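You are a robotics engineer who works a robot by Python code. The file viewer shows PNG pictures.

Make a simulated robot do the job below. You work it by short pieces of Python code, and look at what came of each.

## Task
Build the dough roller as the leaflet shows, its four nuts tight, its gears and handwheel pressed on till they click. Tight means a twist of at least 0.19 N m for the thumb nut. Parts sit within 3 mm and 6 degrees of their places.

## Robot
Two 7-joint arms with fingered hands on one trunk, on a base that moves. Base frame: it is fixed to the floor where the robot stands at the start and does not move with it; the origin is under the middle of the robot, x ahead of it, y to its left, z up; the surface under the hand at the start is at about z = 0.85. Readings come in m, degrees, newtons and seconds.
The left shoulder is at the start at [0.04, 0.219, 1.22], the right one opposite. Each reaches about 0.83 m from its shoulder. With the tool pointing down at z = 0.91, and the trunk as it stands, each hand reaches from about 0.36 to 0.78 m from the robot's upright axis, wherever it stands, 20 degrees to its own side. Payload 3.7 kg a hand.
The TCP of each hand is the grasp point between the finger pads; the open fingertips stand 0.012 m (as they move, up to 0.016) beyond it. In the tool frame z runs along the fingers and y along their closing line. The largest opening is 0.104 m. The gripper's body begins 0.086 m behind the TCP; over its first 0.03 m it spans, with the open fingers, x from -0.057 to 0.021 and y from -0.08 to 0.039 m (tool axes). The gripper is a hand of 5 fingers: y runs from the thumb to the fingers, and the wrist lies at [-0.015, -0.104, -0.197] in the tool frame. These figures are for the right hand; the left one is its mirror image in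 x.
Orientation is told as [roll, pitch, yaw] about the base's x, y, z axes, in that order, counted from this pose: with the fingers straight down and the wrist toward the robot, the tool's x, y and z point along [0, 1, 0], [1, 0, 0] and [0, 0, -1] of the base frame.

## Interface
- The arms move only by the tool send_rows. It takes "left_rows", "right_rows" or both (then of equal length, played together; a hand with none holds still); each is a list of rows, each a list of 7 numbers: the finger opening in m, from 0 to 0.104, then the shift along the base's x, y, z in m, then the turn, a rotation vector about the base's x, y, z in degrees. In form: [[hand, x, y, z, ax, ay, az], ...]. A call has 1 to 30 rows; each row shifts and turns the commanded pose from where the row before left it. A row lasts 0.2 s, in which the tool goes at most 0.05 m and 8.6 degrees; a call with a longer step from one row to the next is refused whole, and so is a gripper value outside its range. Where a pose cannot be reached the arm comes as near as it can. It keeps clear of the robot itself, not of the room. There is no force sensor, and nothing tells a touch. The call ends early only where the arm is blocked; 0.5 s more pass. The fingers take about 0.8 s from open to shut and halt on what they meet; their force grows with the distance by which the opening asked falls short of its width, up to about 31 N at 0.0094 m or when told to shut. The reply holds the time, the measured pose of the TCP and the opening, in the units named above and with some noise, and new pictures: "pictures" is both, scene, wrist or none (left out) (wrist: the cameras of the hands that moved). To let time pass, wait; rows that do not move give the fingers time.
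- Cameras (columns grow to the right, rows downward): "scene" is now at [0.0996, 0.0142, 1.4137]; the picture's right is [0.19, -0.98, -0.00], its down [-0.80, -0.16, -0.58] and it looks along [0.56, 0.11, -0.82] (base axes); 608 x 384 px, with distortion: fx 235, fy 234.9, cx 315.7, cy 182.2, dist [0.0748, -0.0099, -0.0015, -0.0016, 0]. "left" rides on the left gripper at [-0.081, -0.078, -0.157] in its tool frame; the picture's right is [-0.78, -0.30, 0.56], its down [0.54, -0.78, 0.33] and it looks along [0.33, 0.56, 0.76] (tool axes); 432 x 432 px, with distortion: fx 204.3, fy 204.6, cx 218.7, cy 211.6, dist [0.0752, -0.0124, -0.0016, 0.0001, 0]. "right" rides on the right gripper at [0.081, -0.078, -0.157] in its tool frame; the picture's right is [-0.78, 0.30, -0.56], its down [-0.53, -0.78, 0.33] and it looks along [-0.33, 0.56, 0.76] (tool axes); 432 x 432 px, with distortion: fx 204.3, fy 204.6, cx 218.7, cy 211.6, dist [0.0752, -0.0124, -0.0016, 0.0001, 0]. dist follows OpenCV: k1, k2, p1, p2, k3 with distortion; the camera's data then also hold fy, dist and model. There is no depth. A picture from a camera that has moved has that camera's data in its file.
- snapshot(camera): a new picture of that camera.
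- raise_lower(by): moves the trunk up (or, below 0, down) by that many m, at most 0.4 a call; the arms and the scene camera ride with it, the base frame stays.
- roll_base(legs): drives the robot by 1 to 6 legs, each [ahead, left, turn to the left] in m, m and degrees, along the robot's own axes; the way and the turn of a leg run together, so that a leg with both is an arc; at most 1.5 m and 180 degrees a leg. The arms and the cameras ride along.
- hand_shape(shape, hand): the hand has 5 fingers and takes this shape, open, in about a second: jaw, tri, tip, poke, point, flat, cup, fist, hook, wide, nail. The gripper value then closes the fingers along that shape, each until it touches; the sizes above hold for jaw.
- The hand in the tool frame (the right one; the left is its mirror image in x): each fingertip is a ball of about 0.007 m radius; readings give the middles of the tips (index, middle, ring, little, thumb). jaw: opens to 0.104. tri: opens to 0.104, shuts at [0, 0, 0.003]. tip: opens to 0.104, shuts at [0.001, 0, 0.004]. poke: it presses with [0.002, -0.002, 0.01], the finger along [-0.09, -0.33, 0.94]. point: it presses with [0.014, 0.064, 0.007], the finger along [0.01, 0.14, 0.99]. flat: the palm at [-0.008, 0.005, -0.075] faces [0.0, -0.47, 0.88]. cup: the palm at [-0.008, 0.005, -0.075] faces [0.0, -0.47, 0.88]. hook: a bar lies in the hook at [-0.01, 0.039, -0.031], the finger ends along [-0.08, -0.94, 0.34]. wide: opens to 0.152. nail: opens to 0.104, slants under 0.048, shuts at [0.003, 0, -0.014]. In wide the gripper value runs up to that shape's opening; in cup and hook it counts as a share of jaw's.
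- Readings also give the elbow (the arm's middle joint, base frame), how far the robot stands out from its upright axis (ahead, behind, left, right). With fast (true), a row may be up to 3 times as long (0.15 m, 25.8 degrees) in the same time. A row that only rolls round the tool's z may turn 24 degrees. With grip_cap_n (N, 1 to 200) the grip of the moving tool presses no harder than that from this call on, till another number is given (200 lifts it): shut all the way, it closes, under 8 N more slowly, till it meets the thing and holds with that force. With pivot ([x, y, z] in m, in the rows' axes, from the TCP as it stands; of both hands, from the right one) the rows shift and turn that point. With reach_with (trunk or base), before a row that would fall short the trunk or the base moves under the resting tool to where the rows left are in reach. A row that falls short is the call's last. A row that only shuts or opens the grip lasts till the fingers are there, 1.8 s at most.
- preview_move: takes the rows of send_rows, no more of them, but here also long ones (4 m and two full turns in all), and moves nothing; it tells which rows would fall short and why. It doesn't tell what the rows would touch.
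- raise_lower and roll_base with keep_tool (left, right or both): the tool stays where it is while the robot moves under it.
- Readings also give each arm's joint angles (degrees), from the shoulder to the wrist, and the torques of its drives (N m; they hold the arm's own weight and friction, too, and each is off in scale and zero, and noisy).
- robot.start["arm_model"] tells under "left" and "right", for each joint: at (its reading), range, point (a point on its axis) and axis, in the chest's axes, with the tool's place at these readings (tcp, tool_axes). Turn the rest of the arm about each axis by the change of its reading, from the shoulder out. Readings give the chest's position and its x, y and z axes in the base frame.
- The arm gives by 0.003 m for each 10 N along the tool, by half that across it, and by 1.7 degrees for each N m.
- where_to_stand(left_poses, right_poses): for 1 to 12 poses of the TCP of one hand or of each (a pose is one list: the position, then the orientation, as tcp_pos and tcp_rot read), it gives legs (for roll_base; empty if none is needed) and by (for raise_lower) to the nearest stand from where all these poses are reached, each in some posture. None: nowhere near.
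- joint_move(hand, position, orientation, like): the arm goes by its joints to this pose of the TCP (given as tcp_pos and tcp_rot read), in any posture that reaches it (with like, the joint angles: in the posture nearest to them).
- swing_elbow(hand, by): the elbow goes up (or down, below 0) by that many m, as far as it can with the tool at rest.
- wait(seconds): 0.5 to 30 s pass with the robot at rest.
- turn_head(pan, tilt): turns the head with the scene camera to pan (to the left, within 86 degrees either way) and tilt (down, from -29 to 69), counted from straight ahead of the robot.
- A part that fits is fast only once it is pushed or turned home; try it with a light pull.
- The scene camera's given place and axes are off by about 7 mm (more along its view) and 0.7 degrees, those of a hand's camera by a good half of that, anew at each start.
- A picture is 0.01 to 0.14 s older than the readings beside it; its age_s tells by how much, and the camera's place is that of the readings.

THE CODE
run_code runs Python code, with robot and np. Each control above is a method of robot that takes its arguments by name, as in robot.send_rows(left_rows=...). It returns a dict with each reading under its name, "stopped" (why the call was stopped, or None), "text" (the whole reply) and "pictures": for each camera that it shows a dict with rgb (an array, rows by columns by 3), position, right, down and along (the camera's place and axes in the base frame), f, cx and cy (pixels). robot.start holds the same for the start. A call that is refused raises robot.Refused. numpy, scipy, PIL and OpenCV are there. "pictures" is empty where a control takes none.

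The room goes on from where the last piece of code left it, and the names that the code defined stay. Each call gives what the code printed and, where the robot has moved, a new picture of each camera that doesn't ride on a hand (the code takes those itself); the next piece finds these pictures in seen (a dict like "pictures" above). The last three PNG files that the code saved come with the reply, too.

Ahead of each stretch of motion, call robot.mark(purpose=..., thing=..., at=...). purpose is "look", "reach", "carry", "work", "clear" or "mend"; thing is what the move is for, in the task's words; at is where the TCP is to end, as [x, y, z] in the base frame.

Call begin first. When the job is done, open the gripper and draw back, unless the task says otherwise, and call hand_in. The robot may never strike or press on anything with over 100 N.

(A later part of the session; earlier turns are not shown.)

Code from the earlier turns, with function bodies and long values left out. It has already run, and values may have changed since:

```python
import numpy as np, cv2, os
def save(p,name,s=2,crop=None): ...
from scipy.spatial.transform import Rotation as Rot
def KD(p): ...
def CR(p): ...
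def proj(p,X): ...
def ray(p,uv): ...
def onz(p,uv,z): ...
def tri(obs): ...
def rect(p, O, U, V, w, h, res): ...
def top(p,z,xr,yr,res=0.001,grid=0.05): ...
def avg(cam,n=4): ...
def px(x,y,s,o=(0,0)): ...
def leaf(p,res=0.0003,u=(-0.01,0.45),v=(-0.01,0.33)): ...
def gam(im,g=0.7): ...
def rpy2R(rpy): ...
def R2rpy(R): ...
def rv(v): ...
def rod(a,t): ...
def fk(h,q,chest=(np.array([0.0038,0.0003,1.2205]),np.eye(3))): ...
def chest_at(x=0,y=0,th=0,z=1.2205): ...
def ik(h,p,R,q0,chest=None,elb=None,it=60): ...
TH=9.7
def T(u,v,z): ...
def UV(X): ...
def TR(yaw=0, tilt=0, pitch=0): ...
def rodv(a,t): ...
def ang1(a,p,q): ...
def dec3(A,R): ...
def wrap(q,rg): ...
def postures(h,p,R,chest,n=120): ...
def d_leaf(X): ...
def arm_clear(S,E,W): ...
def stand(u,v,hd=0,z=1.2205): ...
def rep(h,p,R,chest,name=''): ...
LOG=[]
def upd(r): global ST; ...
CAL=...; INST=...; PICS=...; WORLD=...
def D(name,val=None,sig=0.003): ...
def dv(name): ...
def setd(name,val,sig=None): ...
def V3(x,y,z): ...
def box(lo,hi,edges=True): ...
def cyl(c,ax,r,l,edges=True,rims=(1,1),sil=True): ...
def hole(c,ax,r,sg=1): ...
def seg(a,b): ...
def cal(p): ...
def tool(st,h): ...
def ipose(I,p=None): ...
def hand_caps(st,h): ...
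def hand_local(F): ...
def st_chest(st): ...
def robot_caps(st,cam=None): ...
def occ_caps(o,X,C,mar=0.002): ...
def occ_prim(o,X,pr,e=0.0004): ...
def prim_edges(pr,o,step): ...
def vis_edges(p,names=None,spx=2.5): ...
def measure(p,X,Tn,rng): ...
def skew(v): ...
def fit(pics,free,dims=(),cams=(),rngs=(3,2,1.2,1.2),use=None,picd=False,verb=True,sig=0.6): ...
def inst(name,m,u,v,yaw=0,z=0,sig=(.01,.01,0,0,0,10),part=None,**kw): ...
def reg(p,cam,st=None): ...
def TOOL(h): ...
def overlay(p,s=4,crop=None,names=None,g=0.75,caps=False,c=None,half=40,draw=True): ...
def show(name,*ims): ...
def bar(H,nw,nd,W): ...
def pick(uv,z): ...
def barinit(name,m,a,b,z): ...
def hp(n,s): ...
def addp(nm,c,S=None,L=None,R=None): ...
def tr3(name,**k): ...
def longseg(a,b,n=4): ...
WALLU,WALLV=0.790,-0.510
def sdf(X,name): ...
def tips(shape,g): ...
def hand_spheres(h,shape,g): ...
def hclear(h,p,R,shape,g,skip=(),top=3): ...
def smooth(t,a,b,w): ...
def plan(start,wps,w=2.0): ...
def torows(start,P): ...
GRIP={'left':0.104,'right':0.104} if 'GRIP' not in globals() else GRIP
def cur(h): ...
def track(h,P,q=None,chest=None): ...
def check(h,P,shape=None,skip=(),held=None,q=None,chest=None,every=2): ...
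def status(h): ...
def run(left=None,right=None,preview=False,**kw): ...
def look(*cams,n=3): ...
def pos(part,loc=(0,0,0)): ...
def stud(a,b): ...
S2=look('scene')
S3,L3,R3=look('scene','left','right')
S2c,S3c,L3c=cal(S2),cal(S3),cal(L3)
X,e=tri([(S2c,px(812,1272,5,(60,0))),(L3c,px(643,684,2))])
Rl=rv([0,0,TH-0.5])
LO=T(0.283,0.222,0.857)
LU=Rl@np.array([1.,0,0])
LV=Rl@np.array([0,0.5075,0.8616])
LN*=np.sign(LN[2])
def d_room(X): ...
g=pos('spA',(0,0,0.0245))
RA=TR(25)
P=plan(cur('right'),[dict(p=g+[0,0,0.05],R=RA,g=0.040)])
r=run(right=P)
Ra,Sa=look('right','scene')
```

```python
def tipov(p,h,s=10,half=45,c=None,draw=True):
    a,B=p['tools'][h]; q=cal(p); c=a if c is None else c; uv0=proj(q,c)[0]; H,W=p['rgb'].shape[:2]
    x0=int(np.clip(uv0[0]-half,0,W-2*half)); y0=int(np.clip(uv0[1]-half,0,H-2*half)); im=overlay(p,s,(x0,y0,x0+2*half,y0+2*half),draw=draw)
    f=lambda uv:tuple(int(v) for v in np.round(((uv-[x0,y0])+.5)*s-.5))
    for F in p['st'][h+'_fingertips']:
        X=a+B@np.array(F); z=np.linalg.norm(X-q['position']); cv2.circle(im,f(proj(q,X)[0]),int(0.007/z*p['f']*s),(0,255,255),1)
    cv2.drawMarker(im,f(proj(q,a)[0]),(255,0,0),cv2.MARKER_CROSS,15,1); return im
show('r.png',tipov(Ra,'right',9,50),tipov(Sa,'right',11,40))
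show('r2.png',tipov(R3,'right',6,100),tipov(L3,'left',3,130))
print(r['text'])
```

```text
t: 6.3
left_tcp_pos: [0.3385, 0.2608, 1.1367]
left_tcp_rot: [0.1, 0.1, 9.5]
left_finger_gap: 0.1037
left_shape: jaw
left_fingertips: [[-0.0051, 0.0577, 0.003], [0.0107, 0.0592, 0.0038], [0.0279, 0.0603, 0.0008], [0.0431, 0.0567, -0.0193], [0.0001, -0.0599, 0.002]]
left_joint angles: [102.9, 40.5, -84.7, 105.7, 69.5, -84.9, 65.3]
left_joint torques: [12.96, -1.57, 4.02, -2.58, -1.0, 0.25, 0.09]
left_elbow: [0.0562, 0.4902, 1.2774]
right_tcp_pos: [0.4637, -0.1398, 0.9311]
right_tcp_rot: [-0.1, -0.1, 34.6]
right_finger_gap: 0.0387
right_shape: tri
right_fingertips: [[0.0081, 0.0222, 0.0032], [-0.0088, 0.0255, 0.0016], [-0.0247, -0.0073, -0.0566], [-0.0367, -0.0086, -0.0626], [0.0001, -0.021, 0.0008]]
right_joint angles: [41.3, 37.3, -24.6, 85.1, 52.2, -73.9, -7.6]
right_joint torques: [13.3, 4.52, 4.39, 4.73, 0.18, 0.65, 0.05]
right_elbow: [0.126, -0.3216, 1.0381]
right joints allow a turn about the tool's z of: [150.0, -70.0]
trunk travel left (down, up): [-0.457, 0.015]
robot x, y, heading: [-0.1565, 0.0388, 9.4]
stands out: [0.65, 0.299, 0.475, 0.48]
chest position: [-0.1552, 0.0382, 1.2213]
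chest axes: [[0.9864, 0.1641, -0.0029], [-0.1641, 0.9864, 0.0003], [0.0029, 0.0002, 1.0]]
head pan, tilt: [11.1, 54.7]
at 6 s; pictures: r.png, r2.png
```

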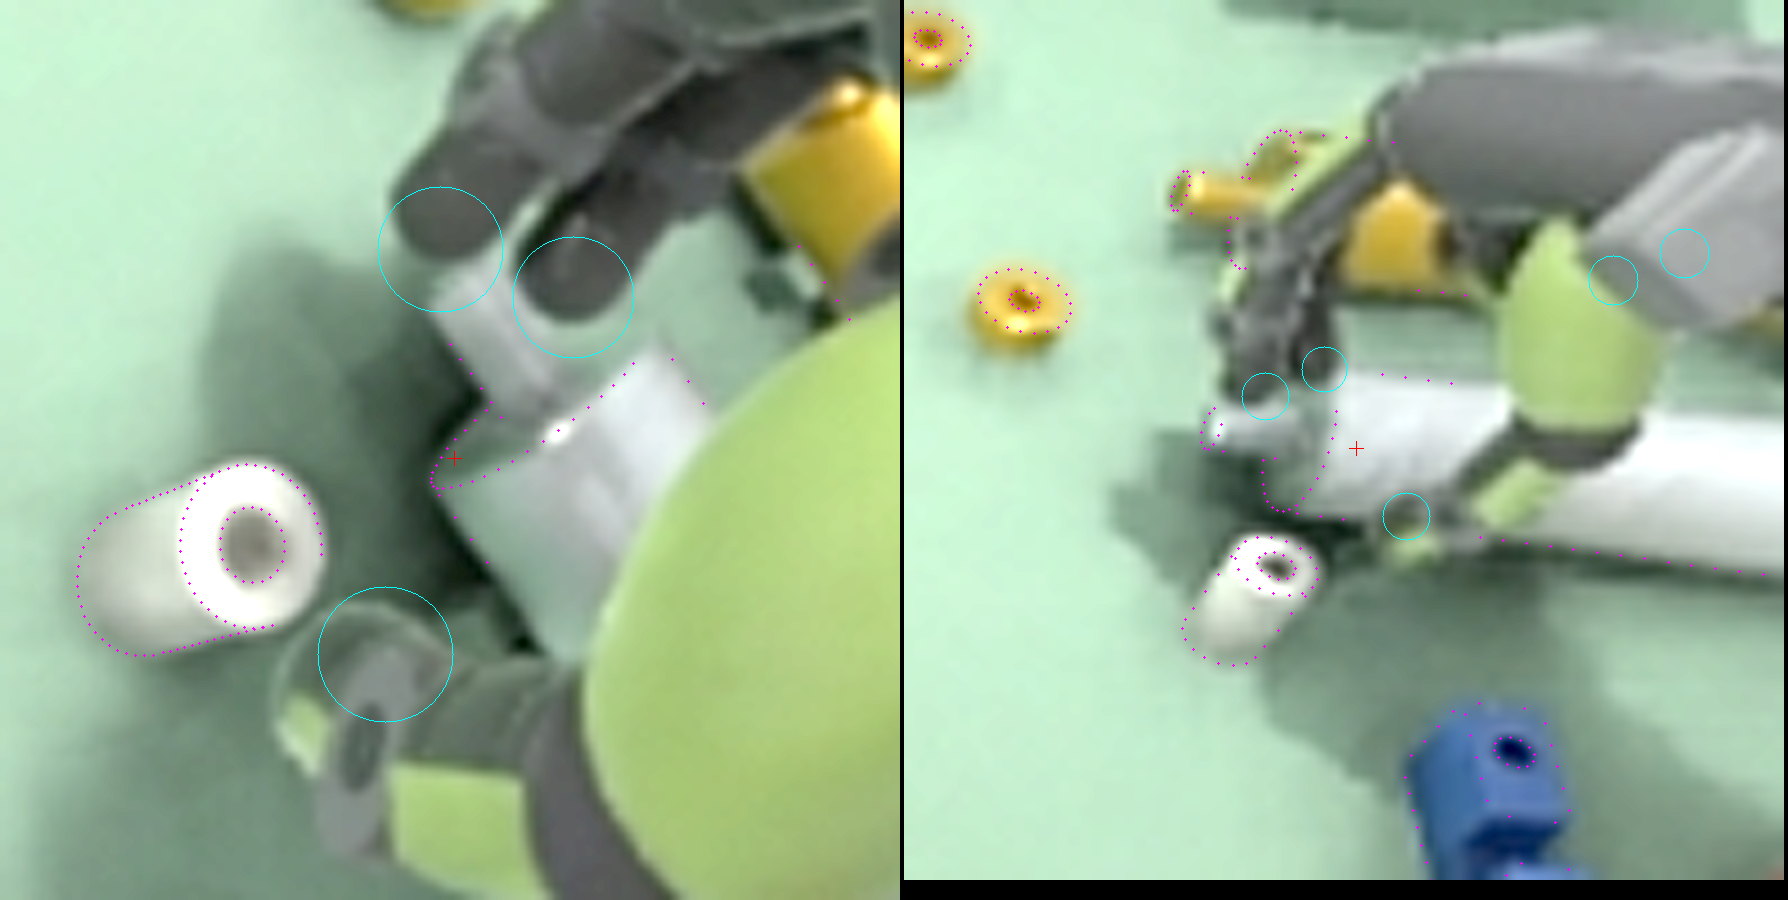

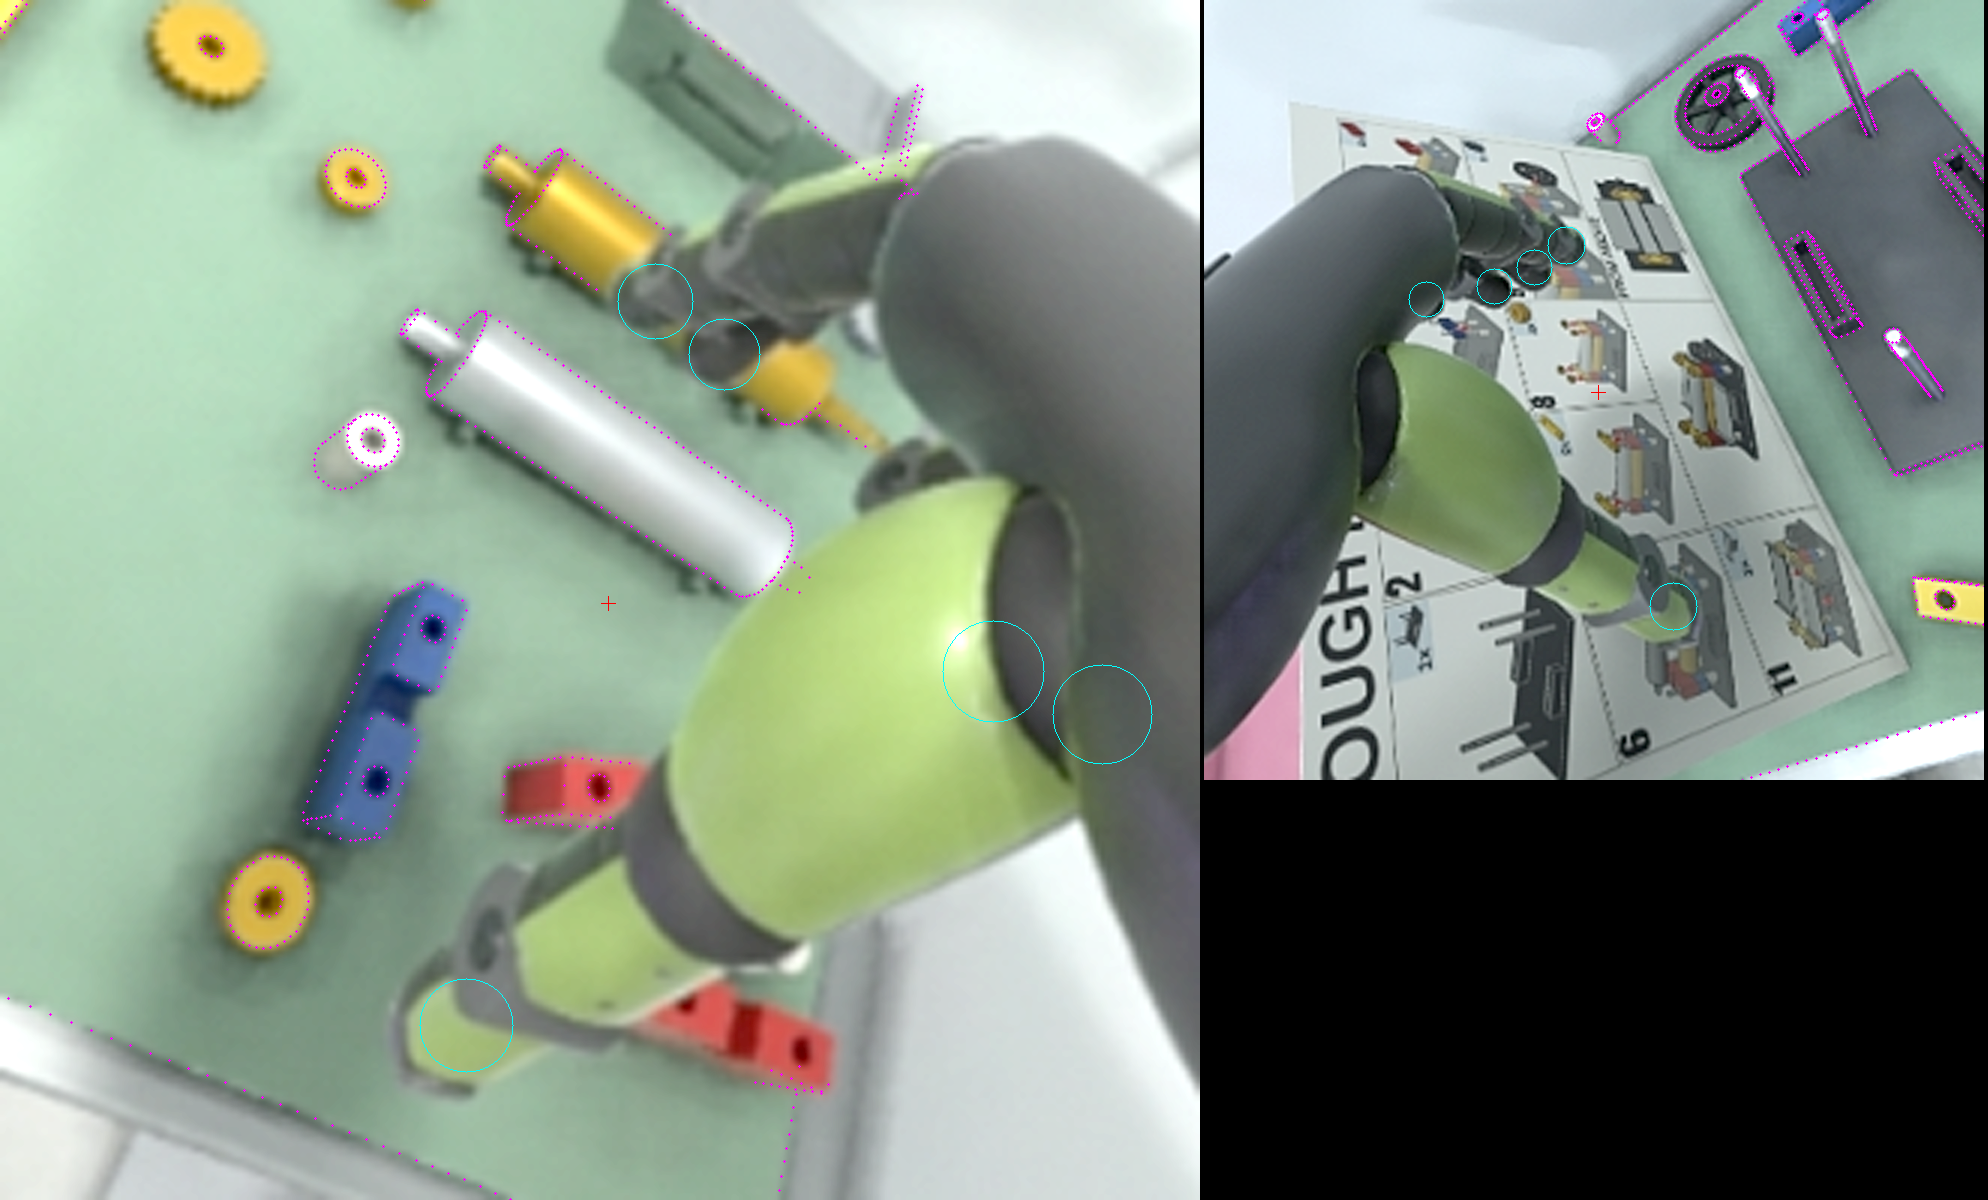

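```python
g=pos('spA',(0,0,0.0245))
P=plan(cur('right'),[dict(p=g,R=RA,g=0.036,v=0.022)])
r=run(right=P); print(r['right_fingertips'])
def grip(h,g,cap=None):
    kw={} if cap is None else dict(grip_cap_n=cap)
    r=upd(robot.send_rows(**{h+'_rows':[[g,0,0,0,0,0,0]]},**kw)); GRIP[h]=g; status(h); print('   tips',r[h+'_fingertips']); return r
Rb=look('right')
r=grip('right',0.0,10)
Rc=reg(avg('right',3),'right'); PICS.pop()
show('r.png',tipov(Rb,'right',10,45),tipov(Rc,'right',10,45))
```

```text
["right joints allow a turn about the tool's z of: [150.0, -70.0]"]
right uvz [ 431.9 -216.2  885.3] rpy [-0.1  0.  24.9] gap 0.0372 E [  62. -337. 1021.] q [37.1, 36.2, -25.2, 82.2, 51.0, -68.1, -10.0] t 8.3
   off [0.3 1.2 1.9] [-0.1 -0.1 -0.1]
[[0.009, 0.0256, 0.0046], [-0.0089, 0.0253, 0.004], [-0.025, -0.0073, -0.0548], [-0.0371, -0.0097, -0.0624], [-0.0004, -0.0272, 0.0035]]
right uvz [ 431.8 -216.4  885.1] rpy [ 0.   0.  24.9] gap 0.0 E [  62. -337. 1021.] q [37.1, 36.2, -25.2, 82.1, 51.0, -68.1, -10.0] t 10.2
   tips [[0.0102, 0.0023, 0.0043], [-0.0089, 0.0025, 0.0043], [-0.0247, -0.0063, -0.0559], [-0.0361, -0.0083, -0.0626], [-0.0001, -0.0058, 0.0029]]
at 10 s; pictures: scene, r.png
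```

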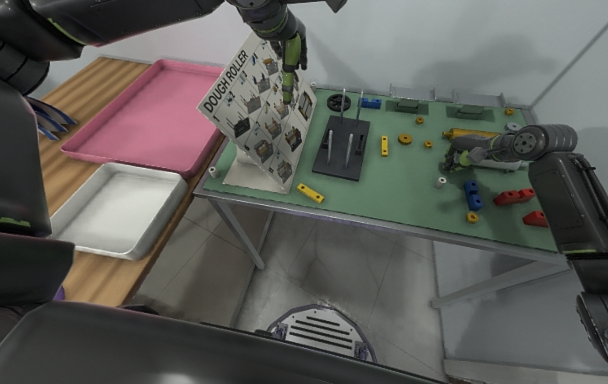

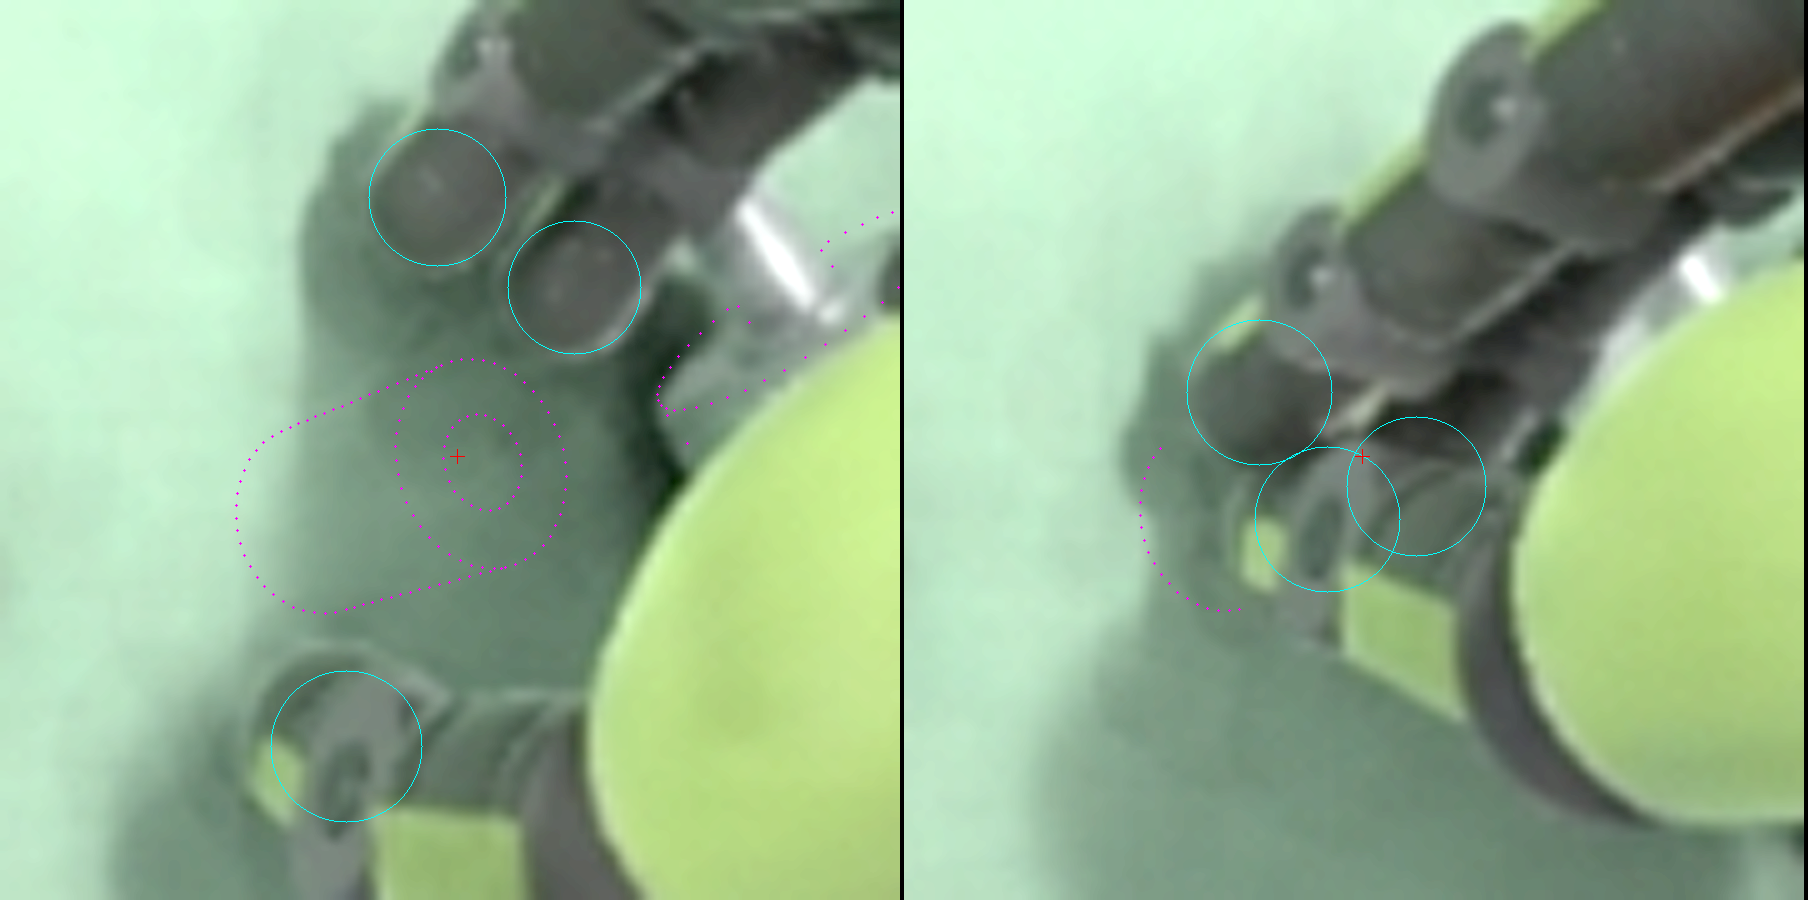

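```python
PICS.remove(Rb) if False else PICS.pop()
Sb=reg(avg('scene',3),'scene'); PICS.pop()
show('r.png',overlay(Rb,3,(60,130,330,432)),overlay(Rc,3,(60,130,330,432)))
show('s.png',overlay(Sb,12,(400,130,500,220)))
print(LOG[-2]['text'])
```

```text
t: 8.3
left_tcp_pos: [0.3378, 0.2606, 1.1375]
left_tcp_rot: [0.0, 0.1, 9.5]
left_finger_gap: 0.1037
left_shape: jaw
left_fingertips: [[-0.0051, 0.0577, 0.003], [0.0107, 0.0592, 0.0038], [0.0279, 0.0603, 0.0008], [0.0431, 0.0567, -0.0193], [0.0001, -0.0599, 0.002]]
left_joint angles: [102.9, 40.4, -84.7, 105.6, 69.5, -84.9, 65.3]
left_joint torques: [12.48, -0.93, 4.35, -1.96, -0.98, 0.22, 0.18]
left_elbow: [0.0562, 0.4902, 1.2774]
right_tcp_pos: [0.4621, -0.1403, 0.8853]
right_tcp_rot: [-0.1, 0.0, 34.6]
right_finger_gap: 0.0372
right_shape: tri
right_fingertips: [[0.009, 0.0256, 0.0046], [-0.0089, 0.0253, 0.004], [-0.025, -0.0073, -0.0548], [-0.0371, -0.0097, -0.0624], [-0.0004, -0.0272, 0.0035]]
right_joint angles: [37.1, 36.2, -25.2, 82.2, 51.0, -68.1, -10.0]
right_joint torques: [12.16, 5.03, 4.38, 5.73, 0.1, 0.71, 0.16]
right_elbow: [0.1178, -0.3218, 1.0209]
right joints allow a turn about the tool's z of: [150.0, -70.0]
trunk travel left (down, up): [-0.457, 0.015]
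robot x, y, heading: [-0.1564, 0.0388, 9.4]
stands out: [0.647, 0.299, 0.475, 0.474]
chest position: [-0.1552, 0.0382, 1.2213]
chest axes: [[0.9864, 0.1641, -0.0029], [-0.1641, 0.9864, 0.0004], [0.0029, 0.0001, 1.0]]
head pan, tilt: [11.1, 54.7]
at 10 s; pictures: r.png, s.png
```

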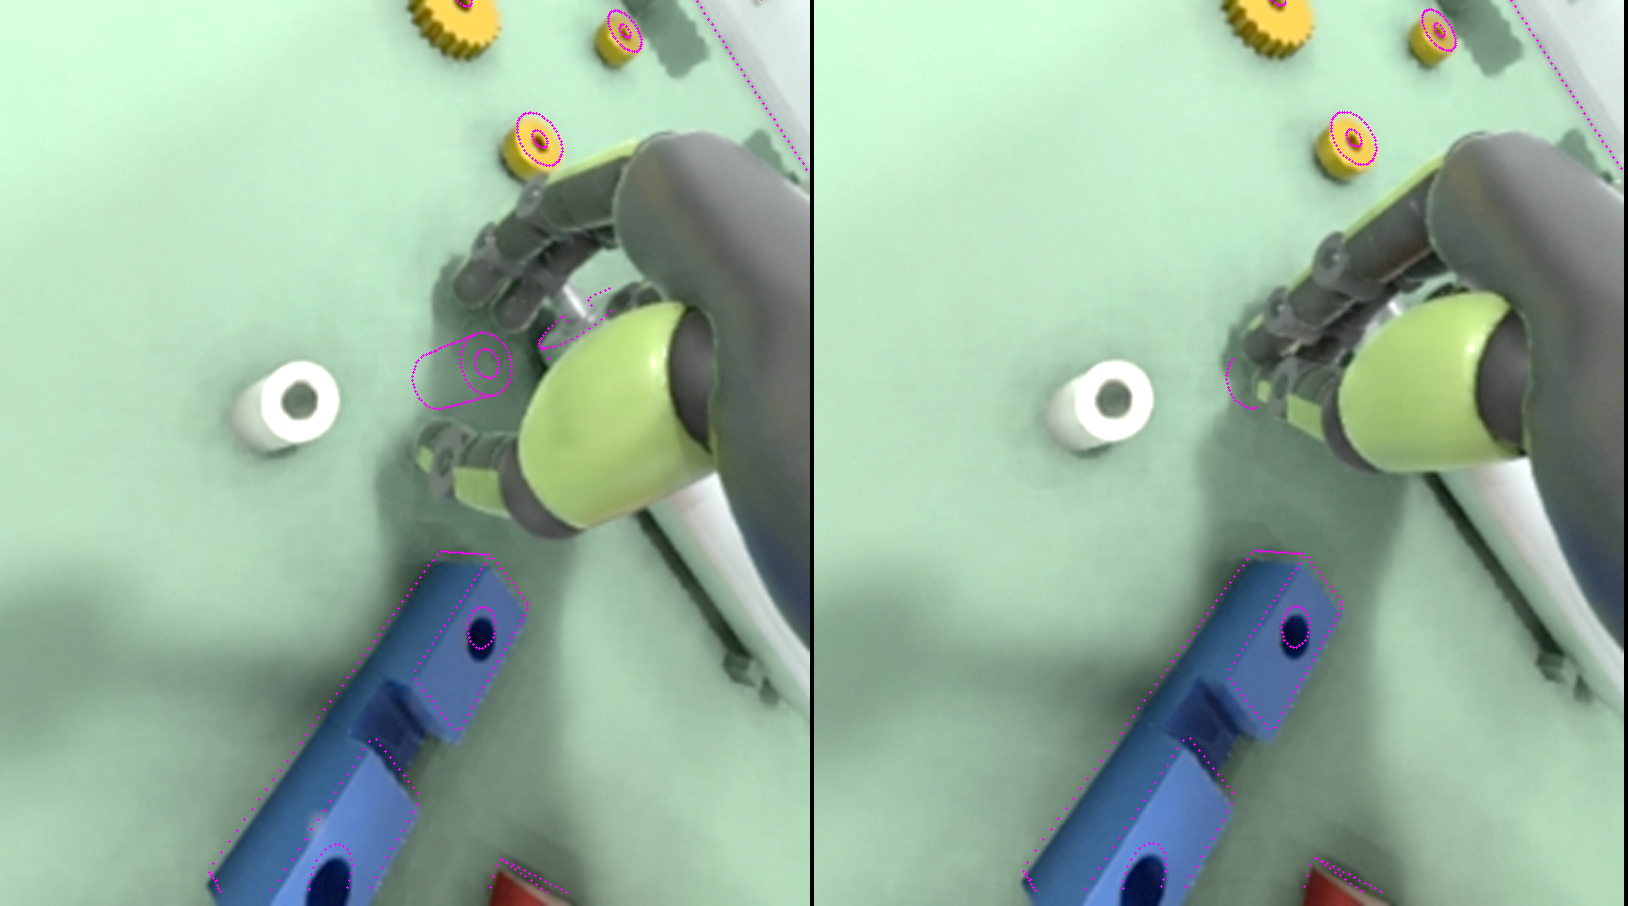

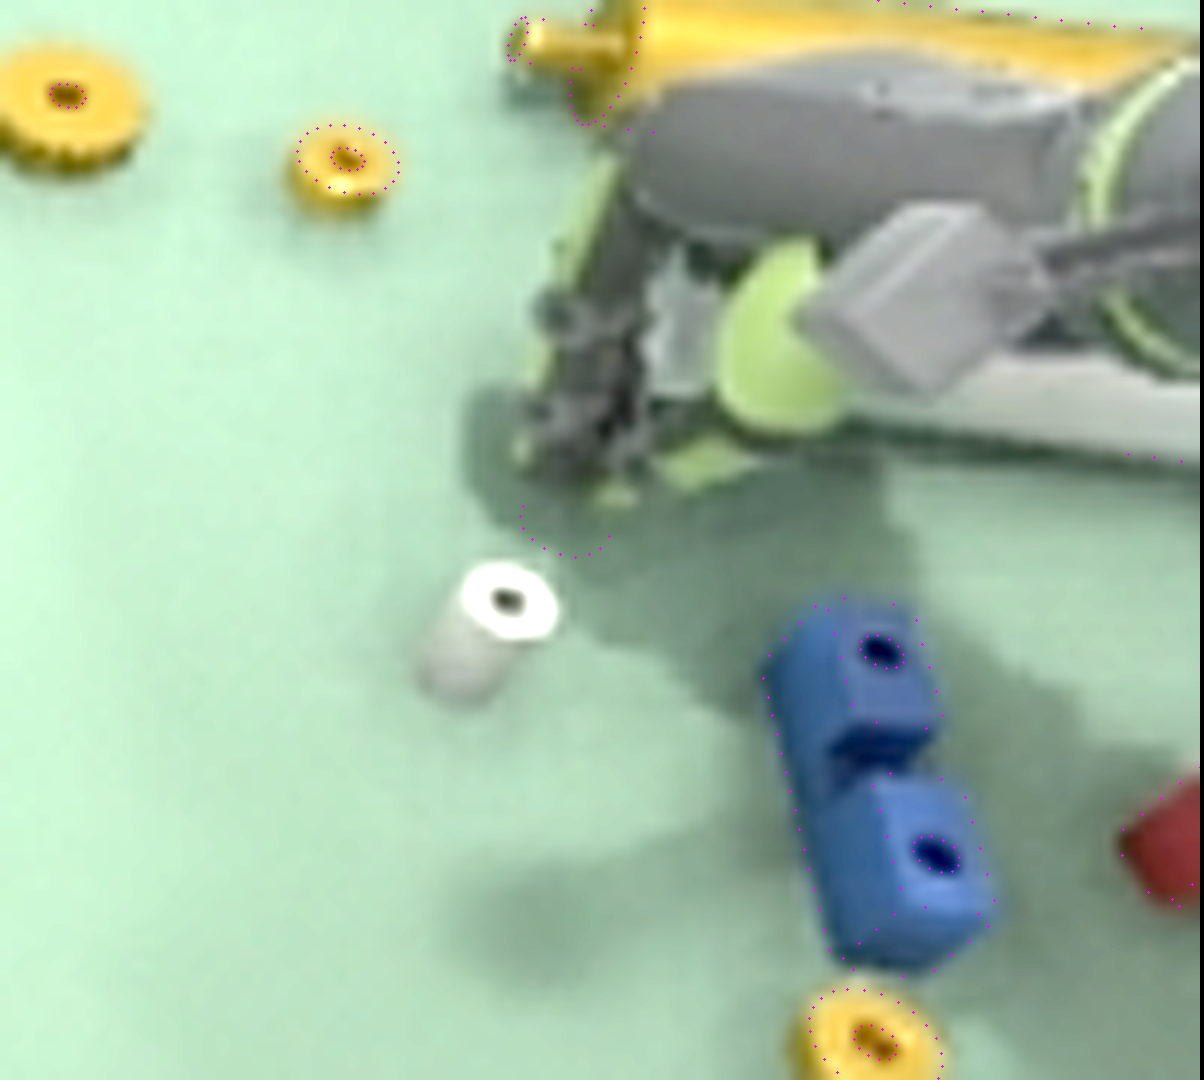

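```python
src2=open('movelib.py').read()
src2=src2.replace("""    rows=[]; p,R,_=start
    for p2,R2,g in P: rows.append(""","""    rows=[]; p,R,g0=start; gs=[x[2] for x in P]; G=[]
    for i,g in enumerate(gs):
        # the opening changes in steps of 8 mm or more, or not at all
        j=i
        while j+1<len(gs) and abs(gs[j+1]-gs[j])>1e-7 and (gs[j+1]-gs[j])*(g-g0)>=0: j+=1
        end=gs[j]
        if abs(g-g0)>1e-7 and abs(end-g0)>=0.0035:
            if abs(end-g)<0.008 or abs(end-g0)<0.016: g0=end
            elif abs(g-g0)>=0.008: g0=g
        G.append(g0)
    for (p2,R2,_),g in zip(P,G): rows.append(""")
src2=src2[:src2.index('def d_room')]+"""def d_room(X):
    Y=UV(X); dt=np.hypot(np.maximum(0,0.222-Y[...,0]),np.maximum(0,Y[...,2]-dv('zt'))); dc=np.hypot(np.maximum(0,0.487-Y[...,1]),np.maximum(0,Y[...,2]-0.905))
    return np.stack([d_leaf(X),Y[...,1]-WALLV,WALLU-Y[...,0],np.minimum(dt,dc)],-1)
"""+src2[src2.index('def sdf'):]
src2=src2.replace("if l.split(':')[0] not in robot.start]","if l.split(':')[0] not in robot.start and 'joints allow' not in l]")
open('movelib.py','w').write(src2); exec(src2)
X=UV(onz(cal(Rb),px(300,400,3,(60,130)),dv('zt')+0.030)); print(X)
inst('spA2','spacer',X[0],X[1],sig=(.01,.01,0,0,0,0),part='spA')
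for p,c in ((Rb,'right'),(Sb,'scene')):
    p['inst']=list(WORLD.values()); p['id']='p%d'%len(PICS); PICS.append(p)
print(Rb['spread'],Rc['spread'],Rb['position']-Rc['position'])
fit(PICS,list(INST),'all',CAL.keys(),rngs=(4,3,2,1.2,1.0),picd=True,verb=['spA2','base','blue1'])
for p in PICS: print(p['cam'],(p['d'][:3]*1e3).round(2),np.degrees(p['d'][3:]).round(3))
show('r.png',overlay(Rb,3))
print([r[0] for r in torows((g,RA,0.104),plan((g,RA,0.104),[dict(p=g+[0,0,.2],g=0.04)]))])
```

```text
[ 0.38   -0.1897  0.8889]
[0. 0. 0.] [0. 0. 0.] [-0.0001  0.0002  0.0001]
dims zt=858.1(2.5) blueH=27.4(0.1) nw=13.4(0.2) nd=12.0(3.0) barW=17.8(0.1) barL=79.5(0.2) sw=52.0(0.1) rh=4.4(0.0) redH=40.6(0.3) capH=11.3(0.1) capW=18.0(0.1) spR=9.4(0.1) spH=29.6(0.3) spr=4.4(0.1) nutR=12.3(0.1) nutH=14.4(0.2) nutr=3.9(0.1) gearR=20.0(3.0) gearH=11.7(0.3) gearr=4.4(0.1) bL=247.9(0.3) bW=138.8(0.2) bH=12.5(0.1) sl=182.6(0.3) rs=3.1(0.1) sH=142.8(0.3) rR=19.3(0.1) rL=159.0(0.3) aR=5.6(0.2) aS=21.6(0.2) aL=23.0(1.9) gR=3.9(0.3) gL=17.6(2.3) wR=4.5(0.6) wL=17.6(2.3) gLs=16.4(1.9) tL=143.5(0.3) tW=60.5(2.9) tT=1.4(0.5) lH=11.2(0.4) lT=3.7(0.1) tabL=60.0(3.0) tabT=4.0(3.0) tabH=60.0(3.0) whR=43.8(0.1) whH=11.4(0.2) whr=33.7(0.1) hubR=10.9(0.3) hubH=8.6(0.2) hubr=3.3(0.2) kY=52.0(0.1) kL=71.4(0.3) kW=18.1(0.2) kH=34.8(0.2) kl=62.2(1.0) kw=9.2(0.2) tipR=3.5(0.1) mU=517.2(0.5) mV=969.2(8.9)
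scene [ 3.1 -5.   2.8] [-0.56  0.16  0.16] sd [0.6 1.5 2.1] [0.03 0.04 0.06]
left [ 1.2 -2.1  1.7] [ 0.08  0.08 -0.18] sd [1.4 1.  2. ] [0.06 0.05 0.06]
right [-1.6 -1.5  0.9] [0.14 0.23 0.06] sd [1.4 0.9 1.9] [0.04 0.04 0.06]
blue1 uvz [ 358.7 -267.5  858.1] rpy [0.  0.  1.5] sd [0.46 0.46 0.  ] [0.  0.  0.1] n 651 mad 0.15
base uvz [485.1  89.1 858.1] rpy [-0. -0. -4.] sd [0.63 0.56 0.  ] [0.  0.  0.1] n 3151 mad 0.22
spA2 uvz [ 382.6 -190.2  858.1] rpy [-0.  0. -0.] sd [0.49 0.47 0.  ] [0. 0. 0.] n 117 mad 0.12
scene [-0.02  0.03 -0.04] [-0.014 -0.007 -0.003]
left [0.03 0.09 0.21] [-0.036 -0.013  0.005]
right [ 0.19 -0.12 -0.09] [0.037 0.037 0.02 ]
scene [-0.    0.03 -0.06] [-0.013 -0.001 -0.006]
scene [-0.01 -0.02  0.02] [0.01  0.002 0.001]
left [-0.03 -0.09 -0.21] [ 0.036  0.013 -0.006]
right [-0.17  0.1  -0.01] [-0.018 -0.047 -0.011]
right [-0.05  0.62 -0.08] [-0.106 -0.012 -0.038]
scene [ 0.01 -0.03  0.06] [ 0.009 -0.     0.003]
right [ 0.03 -0.6   0.18] [0.088 0.023 0.029]
scene [ 0.02 -0.02  0.03] [0.006 0.007 0.006]
[0.104, 0.0912, 0.0784, 0.0656, 0.0528, 0.04, 0.04]
at 10 s; pictures: r.png
```

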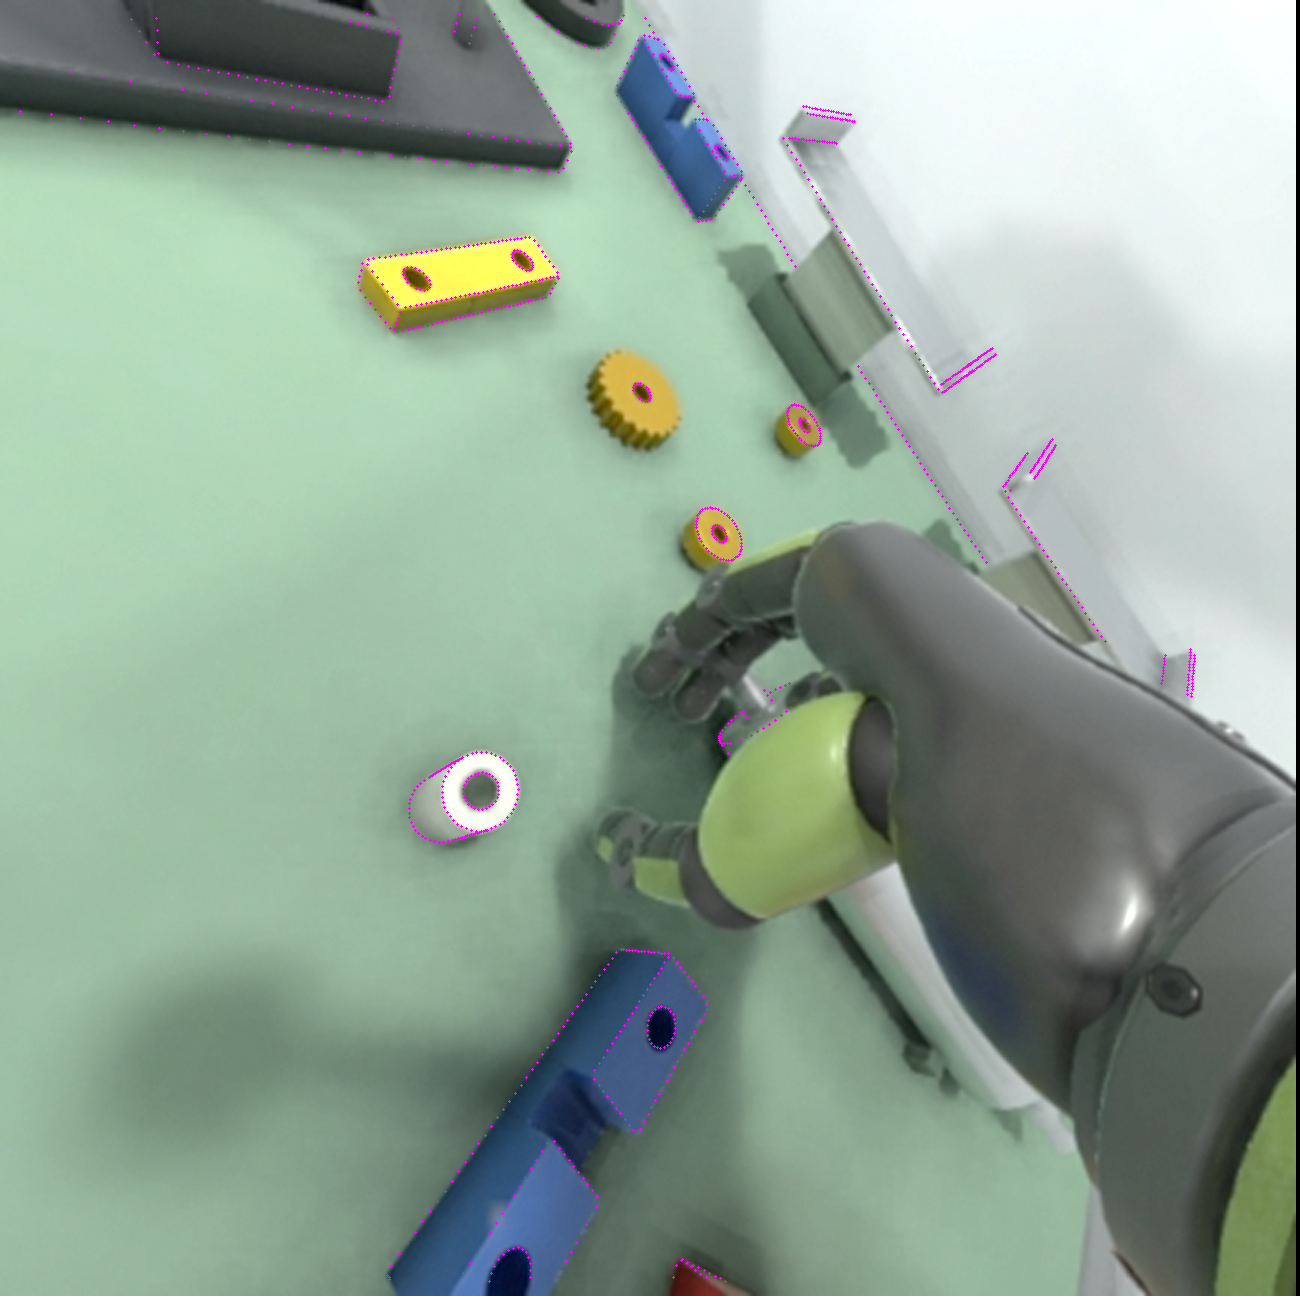

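```python
for p in PICS: p['loose']=6 if p['cam']!='scene' else 2
fit(PICS,list(INST),'all',CAL.keys(),rngs=(2,1.5,1.2,1.0),picd=True,verb=['spA2','base','blue1'])
for p in PICS:
    R=CR(p); print(p['cam'],'d uvz',(UV(R.T@p['d'][:3])*1e3).round(2),np.degrees(UV(R.T@p['d'][3:])).round(3))
for p in PICS:
    if p['cam']!='scene':
        a,B=p['tools'][p['cam']]; pf,Rf,_,_=fk(p['cam'],p['st'][p['cam']+'_joint angles'],st_chest(p['st']))
        print(p['cam'],'cam in tool',(B.T@(p['position']-a)*1e3).round(2),Rot.from_matrix(B.T@CR(p).T).as_euler('xyz',degrees=True).round(2),'fk-tcp',(UV(pf-a)*1e3).round(1))
```

```text
dims zt=857.0(2.7) blueH=27.4(0.1) nw=13.1(0.2) nd=12.0(3.0) barW=17.9(0.1) barL=79.7(0.2) sw=52.1(0.1) rh=4.4(0.0) redH=40.7(0.3) capH=11.3(0.1) capW=18.1(0.1) spR=9.5(0.1) spH=29.7(0.3) spr=4.4(0.1) nutR=12.3(0.1) nutH=14.3(0.2) nutr=4.0(0.1) gearR=20.0(3.0) gearH=11.7(0.3) gearr=4.4(0.1) bL=249.1(0.5) bW=139.4(0.3) bH=12.4(0.1) sl=183.2(0.4) rs=3.1(0.1) sH=143.2(0.4) rR=19.4(0.1) rL=159.7(0.4) aR=5.7(0.2) aS=21.7(0.2) aL=23.1(1.9) gR=4.0(0.3) gL=17.7(2.3) wR=4.5(0.6) wL=17.7(2.3) gLs=16.3(1.9) tL=143.9(0.4) tW=60.5(0.5) tT=1.5(1.8) lH=11.0(1.8) lT=3.6(0.1) tabL=60.0(3.0) tabT=4.0(3.0) tabH=60.0(3.0) whR=43.9(0.1) whH=11.4(0.2) whr=33.8(0.2) hubR=10.9(0.3) hubH=8.7(0.2) hubr=3.3(0.2) kY=52.1(0.1) kL=71.6(0.3) kW=18.2(0.2) kH=34.7(0.2) kl=62.5(0.9) kw=9.2(0.2) tipR=3.4(0.1) mU=519.2(1.0) mV=969.3(9.0)
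scene [ 2.4 -4.3  2.2] [-0.51  0.09  0.03] sd [1.3 1.7 2.3] [0.04 0.07 0.1 ]
left [ 0.4 -2.7  2. ] [-0.09 -0.06 -0.2 ] sd [1.7 1.5 2.3] [0.14 0.13 0.15]
right [-2.  -2.2  1.4] [ 0.22  0.24 -0.03] sd [1.6 1.3 2.2] [0.11 0.1  0.12]
blue1 uvz [ 360. -267.  857.] rpy [-0.  -0.   1.6] sd [1.14 1.07 0.  ] [0.  0.  0.2] n 651 mad 0.13
base uvz [486.   90.9 857. ] rpy [-0.  -0.  -3.8] sd [1.41 1.33 0.  ] [0.  0.  0.1] n 3163 mad 0.21
spA2 uvz [ 384.1 -189.2  857. ] rpy [-0.  0. -0.] sd [1.16 1.1  0.  ] [0. 0. 0.] n 116 mad 0.11
scene d uvz [ 0.01 -0.    0.06] [ 0.008 -0.003  0.012]
left d uvz [ 0.53 -0.14 -1.05] [ 0.029 -0.009  0.066]
right d uvz [0.28 0.17 1.02] [ 0.005 -0.053 -0.013]
scene d uvz [-0.   -0.05  0.09] [ 0.002 -0.004  0.011]
scene d uvz [-0.07  0.07  0.  ] [-0.007  0.001 -0.007]
left d uvz [-0.33 -0.09  1.06] [-0.039 -0.002 -0.021]
right d uvz [-0.93  0.28 -0.24] [ 0.041 -0.015  0.025]
right d uvz [-0.28 -0.73 -0.62] [-0.071  0.033  0.002]
scene d uvz [ 0.05  0.   -0.09] [-0.001  0.004 -0.005]
right d uvz [ 1.13  0.83 -0.24] [-0.008 -0.061 -0.001]
scene d uvz [ 0.02 -0.02 -0.07] [-0.004  0.006 -0.011]
left cam in tool [ -80.6   -79.25 -156.02] [  23.77  -33.86 -159.18] fk-tcp [-3.3  2.   2.3]
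right cam in tool [  82.33  -78.87 -157.21] [ 23.67  33.7  159.16] fk-tcp [-1.9  2.1  3.2]
left cam in tool [ -80.23  -79.09 -155.1 ] [  23.58  -33.84 -159.01] fk-tcp [-4.3  2.   3.4]
right cam in tool [  81.64  -78.9  -157.96] [ 23.67  33.78 159.18] fk-tcp [-3.7  1.9  2.3]
right cam in tool [  80.67  -76.91 -157.68] [ 23.73  33.88 159.26] fk-tcp [-1.4 -0.6  5. ]
right cam in tool [  80.15  -78.89 -156.34] [ 23.64  33.81 159.13] fk-tcp [-2.3 -0.4  3.2]
at 10 s; pictures: none, as the robot has not moved
```

```python
import copy
CT={}
for h in ('left','right'):
    L=[p for p in PICS if p['cam']==h]
    CT[h]=(np.mean([p['tools'][h][1].T@(p['position']-p['tools'][h][0]) for p in L],0),Rot.from_matrix(np.array([p['tools'][h][1].T@CR(p).T for p in L])).mean().as_matrix())
print(CT)
def setpose(p,mode):
    if p['cam']=='scene': return
    p.setdefault('given',(p['position'].copy(),CR(p)))
    a,B=p['tools'][p['cam']]; c,Rc_=CT[p['cam']]
    p['position']=a+B@c if mode=='tcp' else p['given'][0]
    p['right'],p['down'],p['along']=p['given'][1]
    p['d']=np.zeros(6)
for p in PICS: setpose(p,'tcp')
fit(PICS,list(INST),'all',CAL.keys(),rngs=(3,2,1.5,1.2,1.0),picd=True,verb=['spA2','base','blue1'])
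for p in PICS:
    R=CR(p); print(p['cam'],'d uvz',(UV(R.T@p['d'][:3])*1e3).round(2),np.degrees(UV(R.T@p['d'][3:])).round(3))
for i in range(3):
    q=robot.snapshot(camera='right')['pictures']['right']; print(q['position'],q['age_s'])
print(Rc['position'],Rb['given'][0])
```

```text
{'left': (array([-0.0804, -0.0792, -0.1556]), array([[-0.7758,  0.5357,  0.3333],
       [-0.2963, -0.7757,  0.5572],
       [ 0.557 ,  0.3335,  0.7606]])), 'right': (array([ 0.0812, -0.0784, -0.1573]), array([[-0.7768, -0.5343, -0.3334],
       [ 0.2954, -0.7766,  0.5564],
       [-0.5562,  0.3337,  0.7611]]))}
dims zt=857.9(2.7) blueH=27.4(0.1) nw=13.1(0.2) nd=12.0(3.0) barW=17.9(0.1) barL=79.6(0.2) sw=52.1(0.1) rh=4.4(0.0) redH=40.6(0.3) capH=11.3(0.1) capW=18.0(0.1) spR=9.4(0.1) spH=29.7(0.3) spr=4.4(0.1) nutR=12.3(0.1) nutH=14.3(0.2) nutr=4.0(0.1) gearR=20.0(3.0) gearH=11.7(0.3) gearr=4.4(0.1) bL=248.8(0.5) bW=139.2(0.3) bH=12.4(0.1) sl=182.9(0.4) rs=3.0(0.1) sH=143.1(0.4) rR=19.4(0.1) rL=159.6(0.4) aR=5.8(0.2) aS=21.6(0.2) aL=23.0(1.9) gR=3.9(0.3) gL=17.7(2.3) wR=4.5(0.6) wL=17.7(2.3) gLs=16.4(1.9) tL=143.7(0.4) tW=60.5(2.9) tT=1.2(0.4) lH=11.2(0.4) lT=3.6(0.1) tabL=60.0(3.0) tabT=4.0(3.0) tabH=60.0(3.0) whR=43.9(0.1) whH=11.4(0.2) whr=33.8(0.2) hubR=10.9(0.3) hubH=8.7(0.2) hubr=3.3(0.2) kY=52.1(0.1) kL=71.5(0.3) kW=18.2(0.2) kH=34.7(0.2) kl=62.5(0.9) kw=9.2(0.2) tipR=3.4(0.1) mU=518.6(1.0) mV=969.5(9.0)
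scene [ 3.4 -3.8  1.6] [-0.52  0.09  0.04] sd [1.3 1.7 2.3] [0.04 0.07 0.1 ]
left [ 1.4 -2.7  0.8] [-0.1  -0.06 -0.19] sd [1.7 1.5 2.3] [0.14 0.13 0.15]
right [-1.6 -1.2  0.7] [ 0.22  0.23 -0.03] sd [1.6 1.3 2.2] [0.11 0.1  0.12]
blue1 uvz [ 358.9 -267.7  857.9] rpy [-0.  -0.   1.6] sd [1.14 1.07 0.  ] [0.  0.  0.2] n 651 mad 0.13
base uvz [484.8  89.8 857.9] rpy [-0.  -0.  -3.8] sd [1.41 1.33 0.  ] [0.  0.  0.1] n 3162 mad 0.21
spA2 uvz [ 382.9 -190.   857.9] rpy [-0.  0. -0.] sd [1.16 1.1  0.  ] [0. 0. 0.] n 116 mad 0.11
scene d uvz [ 0.02 -0.01  0.05] [ 0.007 -0.002  0.01 ]
left d uvz [ 0.36 -0.31 -0.68] [ 0.025 -0.011  0.066]
right d uvz [0.16 0.83 0.85] [ 0.032 -0.041 -0.01 ]
scene d uvz [ 0.   -0.06  0.08] [ 0.    -0.004  0.011]
scene d uvz [-0.08  0.07  0.01] [-0.007  0.001 -0.006]
left d uvz [-0.24  0.02  0.67] [-0.033  0.003 -0.021]
right d uvz [-1.29  0.42  0.29] [ 0.041 -0.018  0.025]
right d uvz [ 0.88 -0.38 -0.18] [-0.076  0.014  0.007]
scene d uvz [ 0.05 -0.   -0.08] [ 0.001  0.004 -0.006]
right d uvz [ 0.78 -0.06 -1.01] [-0.019 -0.063 -0.008]
scene d uvz [ 0.01 -0.02 -0.06] [-0.003  0.005 -0.011]
[ 0.3516 -0.1191  1.0414] 0.099
[ 0.3516 -0.1191  1.0414] 0.099
[ 0.3516 -0.1191  1.0414] 0.099
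[ 0.3516 -0.1191  1.0414] [ 0.3515 -0.1189  1.0415]
at 10 s; pictures: none, as the robot has not moved
```

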